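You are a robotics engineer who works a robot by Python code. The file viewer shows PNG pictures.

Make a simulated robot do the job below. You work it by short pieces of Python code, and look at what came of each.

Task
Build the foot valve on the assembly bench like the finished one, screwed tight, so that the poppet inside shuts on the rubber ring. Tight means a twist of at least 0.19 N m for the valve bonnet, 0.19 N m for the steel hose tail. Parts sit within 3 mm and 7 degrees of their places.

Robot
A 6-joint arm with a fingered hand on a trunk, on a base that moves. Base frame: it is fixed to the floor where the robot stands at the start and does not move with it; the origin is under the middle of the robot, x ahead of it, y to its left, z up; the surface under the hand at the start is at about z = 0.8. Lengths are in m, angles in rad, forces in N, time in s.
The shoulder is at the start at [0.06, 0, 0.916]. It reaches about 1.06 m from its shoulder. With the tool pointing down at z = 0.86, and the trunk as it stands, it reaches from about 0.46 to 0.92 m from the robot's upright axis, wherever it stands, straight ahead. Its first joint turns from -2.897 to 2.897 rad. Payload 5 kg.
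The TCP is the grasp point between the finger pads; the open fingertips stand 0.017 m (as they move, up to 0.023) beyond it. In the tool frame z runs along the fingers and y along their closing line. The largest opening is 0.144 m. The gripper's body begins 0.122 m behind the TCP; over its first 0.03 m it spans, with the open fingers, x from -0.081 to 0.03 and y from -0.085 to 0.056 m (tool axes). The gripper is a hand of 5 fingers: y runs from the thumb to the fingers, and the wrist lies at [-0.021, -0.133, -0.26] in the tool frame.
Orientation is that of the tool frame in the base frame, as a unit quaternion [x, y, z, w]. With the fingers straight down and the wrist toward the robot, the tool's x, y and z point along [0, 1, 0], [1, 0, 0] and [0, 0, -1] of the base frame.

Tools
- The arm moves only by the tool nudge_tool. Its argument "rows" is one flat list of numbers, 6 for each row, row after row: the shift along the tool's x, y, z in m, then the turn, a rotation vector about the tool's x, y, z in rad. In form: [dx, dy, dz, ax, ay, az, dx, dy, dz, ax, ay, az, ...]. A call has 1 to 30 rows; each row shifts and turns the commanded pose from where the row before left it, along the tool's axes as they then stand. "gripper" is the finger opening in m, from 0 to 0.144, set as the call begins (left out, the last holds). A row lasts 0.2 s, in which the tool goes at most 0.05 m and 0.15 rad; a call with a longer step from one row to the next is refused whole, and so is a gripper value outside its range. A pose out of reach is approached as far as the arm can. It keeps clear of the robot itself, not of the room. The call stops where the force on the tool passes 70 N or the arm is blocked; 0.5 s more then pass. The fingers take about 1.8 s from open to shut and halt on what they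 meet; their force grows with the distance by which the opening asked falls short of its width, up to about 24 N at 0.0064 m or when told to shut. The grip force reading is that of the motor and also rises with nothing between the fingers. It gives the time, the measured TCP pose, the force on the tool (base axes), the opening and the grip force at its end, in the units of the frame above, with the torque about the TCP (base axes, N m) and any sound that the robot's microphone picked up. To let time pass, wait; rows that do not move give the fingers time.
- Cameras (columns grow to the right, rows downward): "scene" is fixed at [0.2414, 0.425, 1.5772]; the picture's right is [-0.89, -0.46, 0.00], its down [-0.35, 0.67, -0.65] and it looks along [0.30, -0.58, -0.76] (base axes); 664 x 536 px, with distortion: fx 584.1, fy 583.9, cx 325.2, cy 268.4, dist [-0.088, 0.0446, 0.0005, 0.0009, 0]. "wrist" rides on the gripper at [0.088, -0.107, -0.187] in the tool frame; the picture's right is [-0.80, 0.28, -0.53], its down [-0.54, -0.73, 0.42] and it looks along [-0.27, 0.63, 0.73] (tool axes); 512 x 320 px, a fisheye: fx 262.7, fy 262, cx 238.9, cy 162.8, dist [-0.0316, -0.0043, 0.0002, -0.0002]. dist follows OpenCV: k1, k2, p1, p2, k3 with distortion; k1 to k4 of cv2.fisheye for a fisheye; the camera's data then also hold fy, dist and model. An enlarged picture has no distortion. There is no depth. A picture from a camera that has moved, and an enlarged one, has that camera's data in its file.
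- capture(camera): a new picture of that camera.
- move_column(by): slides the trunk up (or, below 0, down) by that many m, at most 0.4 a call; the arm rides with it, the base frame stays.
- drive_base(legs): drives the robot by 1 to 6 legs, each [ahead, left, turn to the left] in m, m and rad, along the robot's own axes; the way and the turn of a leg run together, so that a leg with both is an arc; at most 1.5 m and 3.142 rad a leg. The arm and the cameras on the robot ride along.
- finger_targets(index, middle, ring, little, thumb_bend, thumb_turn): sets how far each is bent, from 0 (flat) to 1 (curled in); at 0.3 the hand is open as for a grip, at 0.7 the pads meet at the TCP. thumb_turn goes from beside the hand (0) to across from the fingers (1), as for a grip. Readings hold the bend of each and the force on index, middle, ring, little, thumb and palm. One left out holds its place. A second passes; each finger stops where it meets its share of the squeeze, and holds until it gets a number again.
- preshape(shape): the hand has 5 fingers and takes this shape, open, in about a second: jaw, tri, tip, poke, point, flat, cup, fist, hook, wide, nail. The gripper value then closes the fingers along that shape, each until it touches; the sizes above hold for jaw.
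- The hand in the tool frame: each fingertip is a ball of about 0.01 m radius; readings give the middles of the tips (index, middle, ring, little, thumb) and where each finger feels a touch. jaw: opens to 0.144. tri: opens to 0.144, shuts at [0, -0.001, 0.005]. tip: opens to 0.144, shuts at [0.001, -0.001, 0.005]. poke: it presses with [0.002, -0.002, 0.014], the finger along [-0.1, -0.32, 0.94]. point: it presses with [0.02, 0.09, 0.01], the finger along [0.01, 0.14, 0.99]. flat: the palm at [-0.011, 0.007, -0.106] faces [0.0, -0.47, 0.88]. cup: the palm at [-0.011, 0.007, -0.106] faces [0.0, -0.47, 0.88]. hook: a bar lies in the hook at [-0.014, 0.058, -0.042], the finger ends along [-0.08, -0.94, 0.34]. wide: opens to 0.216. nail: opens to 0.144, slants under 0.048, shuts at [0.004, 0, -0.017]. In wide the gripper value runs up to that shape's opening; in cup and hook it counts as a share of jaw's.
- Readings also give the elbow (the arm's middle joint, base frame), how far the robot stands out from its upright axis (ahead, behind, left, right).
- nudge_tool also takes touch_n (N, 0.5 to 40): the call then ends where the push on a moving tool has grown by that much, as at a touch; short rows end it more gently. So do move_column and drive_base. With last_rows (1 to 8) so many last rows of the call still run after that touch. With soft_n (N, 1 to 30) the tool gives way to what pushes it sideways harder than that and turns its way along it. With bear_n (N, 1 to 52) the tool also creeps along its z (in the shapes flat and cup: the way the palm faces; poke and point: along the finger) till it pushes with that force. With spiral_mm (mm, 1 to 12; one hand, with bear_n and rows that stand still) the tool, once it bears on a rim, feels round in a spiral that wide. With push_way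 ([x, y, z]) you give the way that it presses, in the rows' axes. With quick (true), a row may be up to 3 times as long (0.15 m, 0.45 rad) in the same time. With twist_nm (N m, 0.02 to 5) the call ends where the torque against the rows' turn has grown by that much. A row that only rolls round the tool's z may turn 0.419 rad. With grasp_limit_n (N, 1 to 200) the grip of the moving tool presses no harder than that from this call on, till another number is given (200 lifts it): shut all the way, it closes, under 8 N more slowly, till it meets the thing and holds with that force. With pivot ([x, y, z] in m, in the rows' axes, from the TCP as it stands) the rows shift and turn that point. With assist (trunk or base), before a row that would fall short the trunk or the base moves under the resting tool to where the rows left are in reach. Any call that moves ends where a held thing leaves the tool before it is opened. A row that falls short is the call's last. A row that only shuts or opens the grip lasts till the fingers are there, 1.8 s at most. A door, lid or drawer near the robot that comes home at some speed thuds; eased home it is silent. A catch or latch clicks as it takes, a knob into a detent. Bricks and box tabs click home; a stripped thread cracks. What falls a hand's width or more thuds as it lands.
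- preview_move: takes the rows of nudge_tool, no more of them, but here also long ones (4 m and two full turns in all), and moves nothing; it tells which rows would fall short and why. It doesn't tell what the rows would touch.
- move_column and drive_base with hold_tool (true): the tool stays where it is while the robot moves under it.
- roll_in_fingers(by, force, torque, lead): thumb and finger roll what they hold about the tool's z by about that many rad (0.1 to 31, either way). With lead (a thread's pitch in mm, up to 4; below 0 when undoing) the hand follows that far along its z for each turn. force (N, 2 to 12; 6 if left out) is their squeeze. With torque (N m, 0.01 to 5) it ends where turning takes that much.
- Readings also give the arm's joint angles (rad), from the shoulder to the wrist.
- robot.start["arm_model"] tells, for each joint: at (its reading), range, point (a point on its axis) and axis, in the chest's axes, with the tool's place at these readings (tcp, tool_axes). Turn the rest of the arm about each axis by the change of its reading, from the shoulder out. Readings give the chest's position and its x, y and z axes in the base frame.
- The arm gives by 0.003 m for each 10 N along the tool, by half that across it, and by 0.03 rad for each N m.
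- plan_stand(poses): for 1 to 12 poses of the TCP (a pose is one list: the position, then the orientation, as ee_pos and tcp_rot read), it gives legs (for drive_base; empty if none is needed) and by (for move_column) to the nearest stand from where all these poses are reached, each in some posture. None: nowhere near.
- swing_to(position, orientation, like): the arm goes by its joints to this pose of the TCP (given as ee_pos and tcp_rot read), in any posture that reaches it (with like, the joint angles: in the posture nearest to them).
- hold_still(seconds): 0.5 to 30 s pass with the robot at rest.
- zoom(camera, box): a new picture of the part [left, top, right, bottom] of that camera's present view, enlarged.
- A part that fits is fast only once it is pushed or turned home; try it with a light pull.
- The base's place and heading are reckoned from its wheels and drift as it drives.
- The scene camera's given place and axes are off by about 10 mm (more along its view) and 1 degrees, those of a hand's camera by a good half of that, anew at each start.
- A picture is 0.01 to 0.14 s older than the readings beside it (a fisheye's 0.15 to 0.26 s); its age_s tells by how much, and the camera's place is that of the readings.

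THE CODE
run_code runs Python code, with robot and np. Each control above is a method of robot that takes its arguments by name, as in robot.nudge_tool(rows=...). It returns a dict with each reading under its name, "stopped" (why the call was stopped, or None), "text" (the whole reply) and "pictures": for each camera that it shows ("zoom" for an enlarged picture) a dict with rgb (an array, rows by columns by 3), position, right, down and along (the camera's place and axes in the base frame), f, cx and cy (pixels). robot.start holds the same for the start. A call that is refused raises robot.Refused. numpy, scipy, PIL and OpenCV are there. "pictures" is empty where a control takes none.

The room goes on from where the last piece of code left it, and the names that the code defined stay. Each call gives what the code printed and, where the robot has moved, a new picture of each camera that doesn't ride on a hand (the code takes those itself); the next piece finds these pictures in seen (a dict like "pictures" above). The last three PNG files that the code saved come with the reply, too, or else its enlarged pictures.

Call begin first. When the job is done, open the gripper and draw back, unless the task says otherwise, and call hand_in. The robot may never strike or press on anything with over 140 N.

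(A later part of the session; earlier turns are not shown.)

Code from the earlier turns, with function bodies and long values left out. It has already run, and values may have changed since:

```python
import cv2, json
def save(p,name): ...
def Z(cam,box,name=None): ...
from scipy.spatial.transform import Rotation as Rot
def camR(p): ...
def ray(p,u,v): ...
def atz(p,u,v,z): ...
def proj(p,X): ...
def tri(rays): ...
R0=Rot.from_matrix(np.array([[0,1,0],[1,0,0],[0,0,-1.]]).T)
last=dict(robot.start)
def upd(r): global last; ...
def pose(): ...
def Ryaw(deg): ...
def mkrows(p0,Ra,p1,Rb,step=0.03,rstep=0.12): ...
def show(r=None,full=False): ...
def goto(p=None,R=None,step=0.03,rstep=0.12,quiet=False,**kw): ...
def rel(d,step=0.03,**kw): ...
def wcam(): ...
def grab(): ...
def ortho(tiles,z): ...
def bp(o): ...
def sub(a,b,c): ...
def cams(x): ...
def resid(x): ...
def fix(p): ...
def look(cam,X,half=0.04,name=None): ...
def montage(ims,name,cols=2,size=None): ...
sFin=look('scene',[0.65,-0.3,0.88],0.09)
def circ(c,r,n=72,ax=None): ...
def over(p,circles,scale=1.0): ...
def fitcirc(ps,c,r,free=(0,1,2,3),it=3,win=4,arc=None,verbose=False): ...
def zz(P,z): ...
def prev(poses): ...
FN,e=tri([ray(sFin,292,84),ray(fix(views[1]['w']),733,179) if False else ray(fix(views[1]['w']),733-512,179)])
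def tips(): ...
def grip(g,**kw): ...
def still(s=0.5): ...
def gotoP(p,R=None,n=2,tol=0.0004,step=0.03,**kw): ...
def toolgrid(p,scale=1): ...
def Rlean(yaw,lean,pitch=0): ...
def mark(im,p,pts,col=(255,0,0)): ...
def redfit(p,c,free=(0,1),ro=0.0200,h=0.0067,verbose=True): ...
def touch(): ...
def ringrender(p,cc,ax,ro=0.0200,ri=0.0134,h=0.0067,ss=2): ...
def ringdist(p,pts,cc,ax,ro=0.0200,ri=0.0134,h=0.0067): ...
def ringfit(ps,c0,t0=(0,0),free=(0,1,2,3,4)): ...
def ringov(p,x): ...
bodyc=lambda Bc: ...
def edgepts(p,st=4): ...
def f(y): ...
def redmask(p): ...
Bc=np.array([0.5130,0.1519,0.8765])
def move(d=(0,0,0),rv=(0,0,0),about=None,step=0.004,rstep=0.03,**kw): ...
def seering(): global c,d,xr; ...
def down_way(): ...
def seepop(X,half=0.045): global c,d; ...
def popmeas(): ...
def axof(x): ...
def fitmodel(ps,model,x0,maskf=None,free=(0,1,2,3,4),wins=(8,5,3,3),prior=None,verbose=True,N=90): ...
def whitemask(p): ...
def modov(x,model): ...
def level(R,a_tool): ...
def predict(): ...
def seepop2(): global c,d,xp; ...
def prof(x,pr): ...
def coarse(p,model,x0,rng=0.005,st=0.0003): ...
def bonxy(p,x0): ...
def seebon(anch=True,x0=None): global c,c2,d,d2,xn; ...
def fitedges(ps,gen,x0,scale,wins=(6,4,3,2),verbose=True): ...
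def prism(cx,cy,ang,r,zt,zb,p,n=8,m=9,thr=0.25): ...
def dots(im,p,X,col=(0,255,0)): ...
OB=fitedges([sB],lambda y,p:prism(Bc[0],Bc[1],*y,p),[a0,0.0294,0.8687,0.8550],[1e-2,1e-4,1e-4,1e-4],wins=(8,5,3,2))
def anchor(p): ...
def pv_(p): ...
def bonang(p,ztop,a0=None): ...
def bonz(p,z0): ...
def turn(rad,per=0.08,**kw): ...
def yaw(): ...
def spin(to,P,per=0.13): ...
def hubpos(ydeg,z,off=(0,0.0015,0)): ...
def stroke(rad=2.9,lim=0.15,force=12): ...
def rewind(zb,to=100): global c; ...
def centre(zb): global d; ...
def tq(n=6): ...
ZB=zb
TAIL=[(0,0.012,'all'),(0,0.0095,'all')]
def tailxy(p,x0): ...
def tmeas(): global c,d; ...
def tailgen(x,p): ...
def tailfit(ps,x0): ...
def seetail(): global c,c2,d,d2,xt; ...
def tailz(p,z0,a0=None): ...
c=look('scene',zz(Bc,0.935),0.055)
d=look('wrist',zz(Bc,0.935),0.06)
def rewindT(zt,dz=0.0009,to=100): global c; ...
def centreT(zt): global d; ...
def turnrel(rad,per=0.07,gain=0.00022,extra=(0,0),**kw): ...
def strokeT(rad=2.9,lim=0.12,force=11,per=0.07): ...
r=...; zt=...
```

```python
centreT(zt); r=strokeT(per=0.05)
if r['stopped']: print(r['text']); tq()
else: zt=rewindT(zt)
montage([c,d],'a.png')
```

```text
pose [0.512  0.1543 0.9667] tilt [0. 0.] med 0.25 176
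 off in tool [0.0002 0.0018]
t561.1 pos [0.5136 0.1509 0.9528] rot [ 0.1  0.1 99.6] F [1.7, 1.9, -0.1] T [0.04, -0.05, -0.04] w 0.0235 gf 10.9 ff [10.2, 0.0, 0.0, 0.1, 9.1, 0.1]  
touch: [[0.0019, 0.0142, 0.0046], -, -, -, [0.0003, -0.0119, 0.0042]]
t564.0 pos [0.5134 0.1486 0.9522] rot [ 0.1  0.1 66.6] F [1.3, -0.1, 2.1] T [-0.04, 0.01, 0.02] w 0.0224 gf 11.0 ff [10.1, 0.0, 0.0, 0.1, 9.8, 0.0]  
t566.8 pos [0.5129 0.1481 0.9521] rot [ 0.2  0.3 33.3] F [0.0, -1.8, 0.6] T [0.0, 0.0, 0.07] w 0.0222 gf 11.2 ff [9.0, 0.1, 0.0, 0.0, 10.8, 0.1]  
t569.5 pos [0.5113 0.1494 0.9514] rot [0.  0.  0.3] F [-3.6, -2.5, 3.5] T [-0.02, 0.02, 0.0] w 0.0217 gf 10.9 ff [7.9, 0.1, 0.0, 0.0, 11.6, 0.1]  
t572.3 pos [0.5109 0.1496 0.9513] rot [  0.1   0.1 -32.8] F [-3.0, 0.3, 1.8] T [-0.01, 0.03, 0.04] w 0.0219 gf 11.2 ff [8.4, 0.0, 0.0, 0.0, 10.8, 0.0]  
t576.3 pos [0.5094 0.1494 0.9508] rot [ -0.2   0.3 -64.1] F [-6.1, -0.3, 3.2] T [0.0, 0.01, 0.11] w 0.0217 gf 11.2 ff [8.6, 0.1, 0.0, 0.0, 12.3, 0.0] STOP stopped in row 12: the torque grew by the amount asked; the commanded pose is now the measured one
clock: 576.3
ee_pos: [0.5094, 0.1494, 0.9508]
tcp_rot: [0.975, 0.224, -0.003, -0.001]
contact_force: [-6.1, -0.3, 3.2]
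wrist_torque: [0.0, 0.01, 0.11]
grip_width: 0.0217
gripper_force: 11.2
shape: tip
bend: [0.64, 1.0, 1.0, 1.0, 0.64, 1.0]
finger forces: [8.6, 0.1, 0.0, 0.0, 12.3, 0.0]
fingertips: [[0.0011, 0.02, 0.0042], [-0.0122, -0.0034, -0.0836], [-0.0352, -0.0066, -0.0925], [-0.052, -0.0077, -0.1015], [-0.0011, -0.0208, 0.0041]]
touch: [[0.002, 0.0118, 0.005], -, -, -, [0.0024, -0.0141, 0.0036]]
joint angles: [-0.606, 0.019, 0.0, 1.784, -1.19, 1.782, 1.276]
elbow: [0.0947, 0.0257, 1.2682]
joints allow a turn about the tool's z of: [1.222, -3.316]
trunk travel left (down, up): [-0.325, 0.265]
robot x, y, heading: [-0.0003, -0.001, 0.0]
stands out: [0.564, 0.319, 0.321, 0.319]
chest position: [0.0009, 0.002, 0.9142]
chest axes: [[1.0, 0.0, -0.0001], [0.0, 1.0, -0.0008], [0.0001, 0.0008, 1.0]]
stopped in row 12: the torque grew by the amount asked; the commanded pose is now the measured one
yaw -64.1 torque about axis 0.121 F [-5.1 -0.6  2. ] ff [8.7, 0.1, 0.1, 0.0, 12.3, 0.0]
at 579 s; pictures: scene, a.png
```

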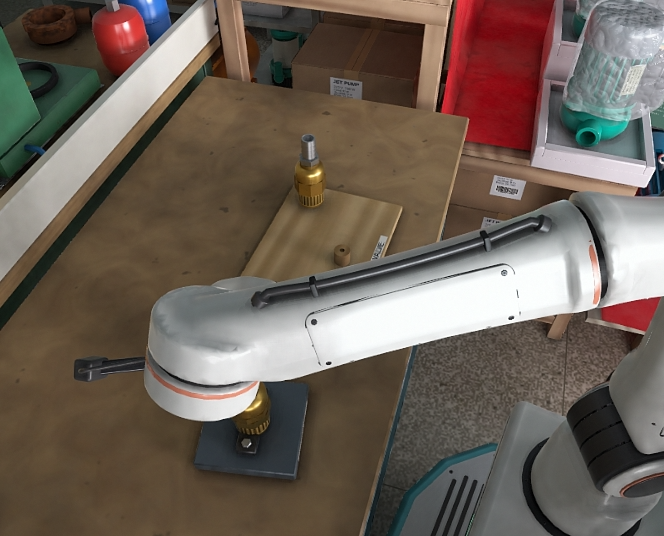

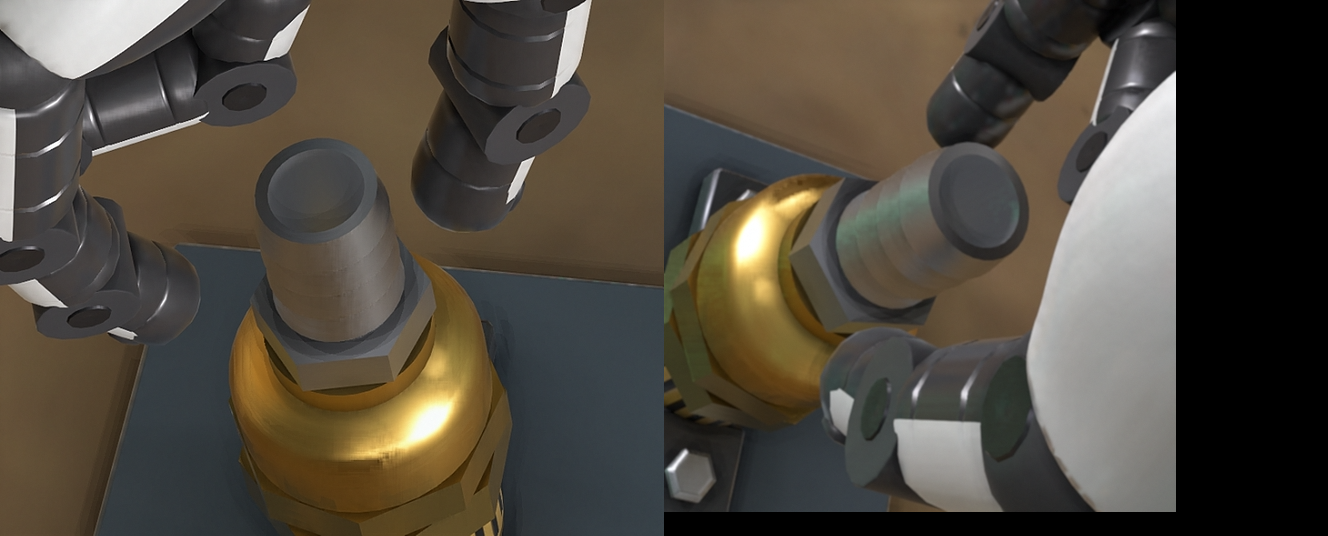

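```python
zt=rewindT(zt,0.0008,to=68)
centreT(zt)
grip(0.033); grip(0.0,grasp_limit_n=6); grip(0.0,grasp_limit_n=22); still(0.5); show(); touch(); print(last['mean force'])
tq(2)
for i in range(8):
    r=turnrel(0.07,0.025,gain=0.00012,twist_nm=0.25); touch()
    t_=tq(3)
    c=look('scene',zz(Bc,0.935),0.055); tailz(c,zt); print('bonnet',bonang(c,ZB))
    if t_>0.31 or r['stopped']: print(r['stopped']); break
d=look('wrist',zz(Bc,0.935),0.06); montage([c,d],'a.png')
```

```text
t586.0 pos [0.511  0.1493 0.9531] rot [ 0.2 -0.3 49.7] F [-0.7, -0.5, -0.5] T [0.02, -0.01, 0.03] w 0.0438 gf 0.1 ff [0.0, 0.0, 0.0, 0.1, 0.1, 0.0]  
tail top 0.96604 hex 12.0
t587.5 pos [0.5145 0.1501 0.9529] rot [-0.1  0.3 68.1] F [-0.3, 0.1, 0.0] T [-0.03, -0.01, -0.01] w 0.0438 gf 0.1 ff [0.1, 0.1, 0.0, 0.1, 0.0, 0.1]  
pose [0.5133 0.1527 0.966 ] tilt [0. 0.] med 0.25 178
 off in tool [0.0017 0.001 ]
t588.4 pos [0.5134 0.1517 0.9528] rot [-0.1  0.4 68. ] F [0.0, 0.0, -1.1] T [-0.04, 0.0, -0.01] w 0.0438 gf 0.1 ff [0.0, 0.0, 0.0, 0.0, 0.1, 0.2]  
t592.7 pos [0.5137 0.1531 0.952 ] rot [-0.1  0.3 67.9] F [1.7, 2.4, -0.5] T [0.02, 0.02, -0.03] w 0.0206 gf 21.9 ff [21.9, 0.1, 0.0, 0.0, 18.7, 0.0]  
touch: [[0.001, 0.0122, 0.0058], -, -, -, [-0.0007, -0.0139, 0.0038]]
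[1.77, 2.77, -0.17]
yaw 67.9 torque about axis -0.010 F [1.8 2.7 0.1] ff [21.9, 0.0, 0.0, 0.0, 18.7, 0.0]
touch: [[0.0011, 0.0124, 0.0058], -, -, -, [-0.0002, -0.0135, 0.0038]]
yaw 64.2 torque about axis 0.016 F [ 2.2  3.2 -0.1] ff [22.3, 0.0, 0.0, 0.1, 18.2, 0.0]
tail top 0.96604 hex 12.0
bonnet 28.500000000000004
touch: [[0.0, 0.011, 0.0056], -, -, -, [-0.0012, -0.014, 0.0038]]
yaw 60.2 torque about axis 0.116 F [ 1.6 -0.5 -0.1] ff [21.0, 0.1, 0.0, 0.0, 21.1, 0.0]
tail top 0.96595 hex 12.8
bonnet 27.75
touch: [[0.002, 0.0122, 0.0063], -, -, -, [0.0001, -0.0142, 0.0048]]
yaw 56.5 torque about axis 0.207 F [ 3.5 -0.7 -0. ] ff [21.9, 0.0, 0.0, 0.0, 21.3, 0.0]
tail top 0.96588 hex 8.2
bonnet 28.500000000000004
touch: [[0.001, 0.0121, 0.0056], -, -, -, [0.0003, -0.0137, 0.0038]]
yaw 52.8 torque about axis 0.260 F [ 3.3 -0.8  0.1] ff [21.9, 0.1, 0.1, 0.1, 21.1, 0.0]
tail top 0.96588 hex 4.5
bonnet 27.75
touch: [[0.0009, 0.0107, 0.0058], -, -, -, [0.0016, -0.0142, 0.0044]]
yaw 48.7 torque about axis 0.312 F [ 1.8 -1.4  0. ] ff [21.7, 0.0, 0.0, 0.0, 21.7, 0.0]
tail top 0.96585 hex 1.5
bonnet 28.500000000000004
None
at 606 s; pictures: scene, a.png
```

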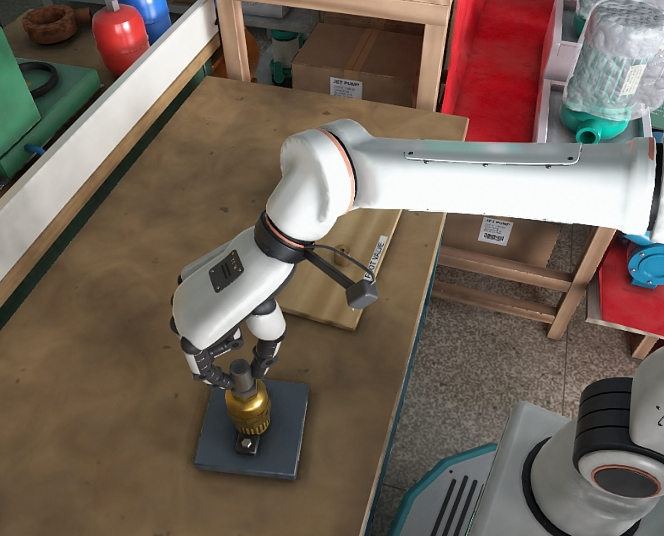

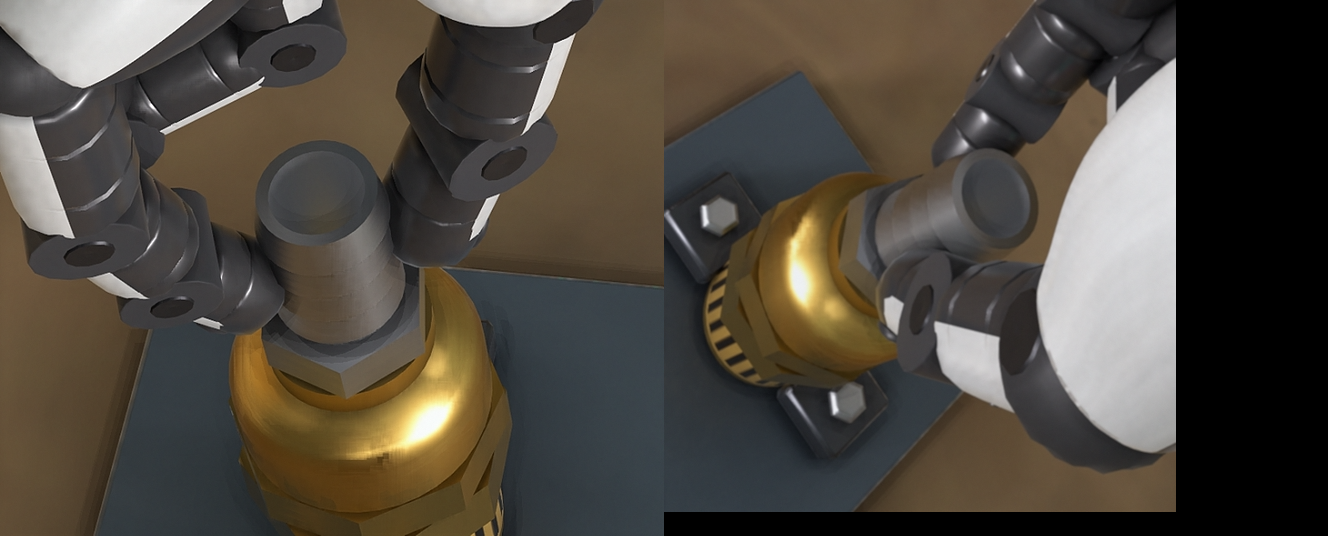

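```python
r=turnrel(0.04,0.02,gain=0.00012,twist_nm=0.25); print(r['text']); tq(4)
c=look('scene',zz(Bc,0.935),0.055); tailz(c,zt); print('bonnet',bonang(c,ZB))
grip(0.05); show(); touch()
move([0,0,0.07],step=0.01); touch()
goto([0.52,0.10,1.05],Rlean(15,22)); still()
d=look('wrist',zz(Bc,0.90),0.09)
goto([0.48,-0.05,1.14],R0); grip(0.14,grasp_limit_n=200); goto([0.45,-0.33,1.17],Ryaw(-20)); still()
c=look('scene',zz(Bc,0.90),0.09); f2=look('scene',[0.6576,-0.2887,0.89],0.09)
cz=look('scene',zz(Bc,0.935),0.055); tailz(cz,0.9658); print('bonnet',bonang(cz,ZB))
print('finished valve top px before/after',proj(sFin,FN),tailxy(f2,np.r_[FN,0,0]),tailxy(sFin,np.r_[FN,0,0]))
montage([c,f2,d,cz],'a.png')
```

```text
clock: 606.2
ee_pos: [0.5145, 0.1515, 0.9508]
tcp_rot: [0.371, 0.928, -0.001, -0.005]
contact_force: [1.3, -0.1, 1.2]
wrist_torque: [0.0, 0.0, 0.33]
grip_width: 0.0193
gripper_force: 21.9
shape: tip
bend: [0.65, 1.0, 1.0, 1.0, 0.63, 1.0]
finger forces: [22.8, 0.0, 0.0, 0.0, 21.6, 0.0]
fingertips: [[0.0015, 0.0176, 0.0058], [-0.012, -0.0029, -0.0828], [-0.0347, -0.0059, -0.0933], [-0.0536, -0.0084, -0.1003], [0.0012, -0.0221, 0.0041]]
touch: [[0.0008, 0.0109, 0.0064], -, -, -, [0.002, -0.0137, 0.0042]]
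joint angles: [-0.103, -0.187, 0.0, 1.993, 0.248, 1.047, -1.227]
elbow: [0.0322, -0.0009, 1.2725]
joints allow a turn about the tool's z of: [3.142, -1.396]
trunk travel left (down, up): [-0.325, 0.265]
robot x, y, heading: [-0.0003, -0.001, 0.0]
stands out: [0.601, 0.319, 0.319, 0.319]
chest position: [0.0004, 0.0008, 0.9165]
chest axes: [[1.0, 0.0001, -0.0005], [-0.0001, 1.0, -0.0006], [0.0005, 0.0006, 1.0]]
yaw 46.4 torque about axis 0.320 F [0.4 1.5 1.6] ff [23.3, 0.1, 0.0, 0.1, 21.6, 0.0]
tail top 0.96592 hex 0.8
bonnet 28.500000000000004
t610.0 pos [0.515  0.1514 0.9506] rot [ 0.2  0.5 45.7] F [0.5, -0.3, 1.2] T [-0.02, 0.01, 0.0] w 0.0504 gf 0.0 ff [0.0, 0.1, 0.1, 0.0, 0.0, 0.0]  
t611.9 pos [0.513  0.1518 1.0218] rot [ 0.1  0.6 45.8] F [-0.2, 0.0, -0.4] T [0.04, 0.01, 0.03] w 0.0501 gf 0.0 ff [0.0, 0.0, 0.1, 0.0, 0.2, 0.0]  
t613.5 pos [0.5216 0.1    1.0517] rot [-21.3  -3.4  14.4] F [-0.1, -0.5, -0.2] T [0.02, -0.02, 0.0] w 0.0501 gf 0.0 ff [0.1, 0.0, 0.0, 0.1, 0.0, 0.1]  
t615.8 pos [ 0.4785 -0.0506  1.1444] rot [-0.2 -0.1  0.2] F [-0.5, -0.1, 0.4] T [0.0, 0.0, -0.01] w 0.0501 gf 0.1 ff [0.0, 0.1, 0.0, 0.1, 0.0, 0.0]  
t620.3 pos [ 0.4479 -0.3288  1.1638] rot [ -0.1  -0.2 -20. ] F [0.3, -0.6, -0.3] T [0.02, 0.0, -0.01] w 0.1371 gf 0.0 ff [0.0, 0.0, 0.0, 0.1, 0.0, 0.0]  
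tail top 0.96593 hex 0.8
bonnet 29.25
pose [ 0.657  -0.2881  0.9625] tilt [0. 0.] med 0.24 179
pose [ 0.657  -0.2883  0.9625] tilt [0. 0.] med 0.24 178
finished valve top px before/after [[290.7935  82.7006]] [ 0.657  -0.2881  0.9625  0.      0.    ] [ 0.657  -0.2883  0.9625  0.      0.    ]
at 621 s; pictures: scene, a.png
```

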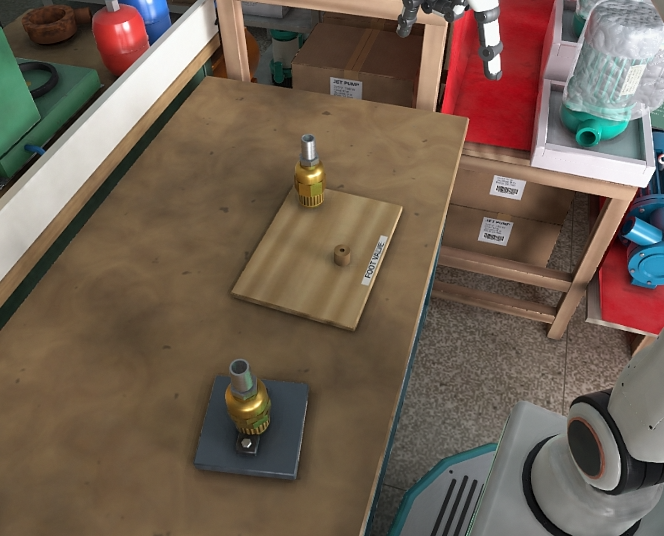

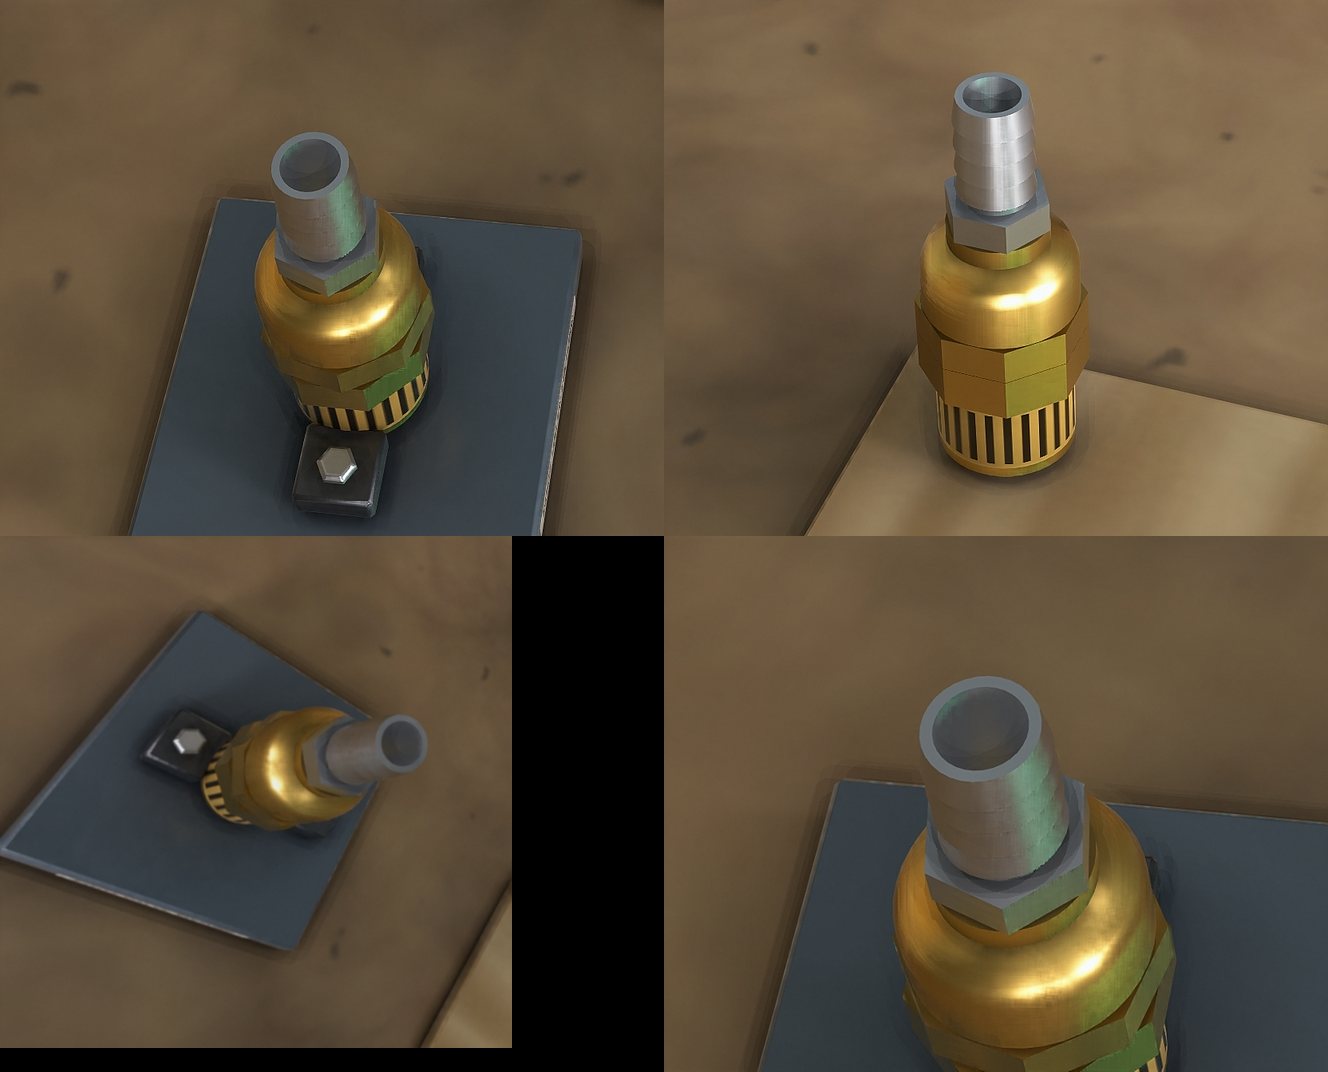

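```python
ax_=np.array([0.657,-0.2881])
zs_=np.arange(0.85,0.89,0.0001); rr=np.array([np.linalg.norm(atz(f2,1005-664,384,z_)[:2]-ax_) for z_ in zs_]); j=np.argmin(np.abs(rr-0.0295)+(zs_<0.855)*1)
print('finished: joint z',zs_[j],'top above joint',0.9625-zs_[j]); print('built: top above joint',0.9659-OB[2])
```

```text
finished: joint z 0.8664999999999982 top above joint 0.09600000000000186
built: top above joint 0.09656586874048989
at 621 s; pictures: none, as the robot has not moved
```

Request:
hand_in()

```text
Handed in.
```

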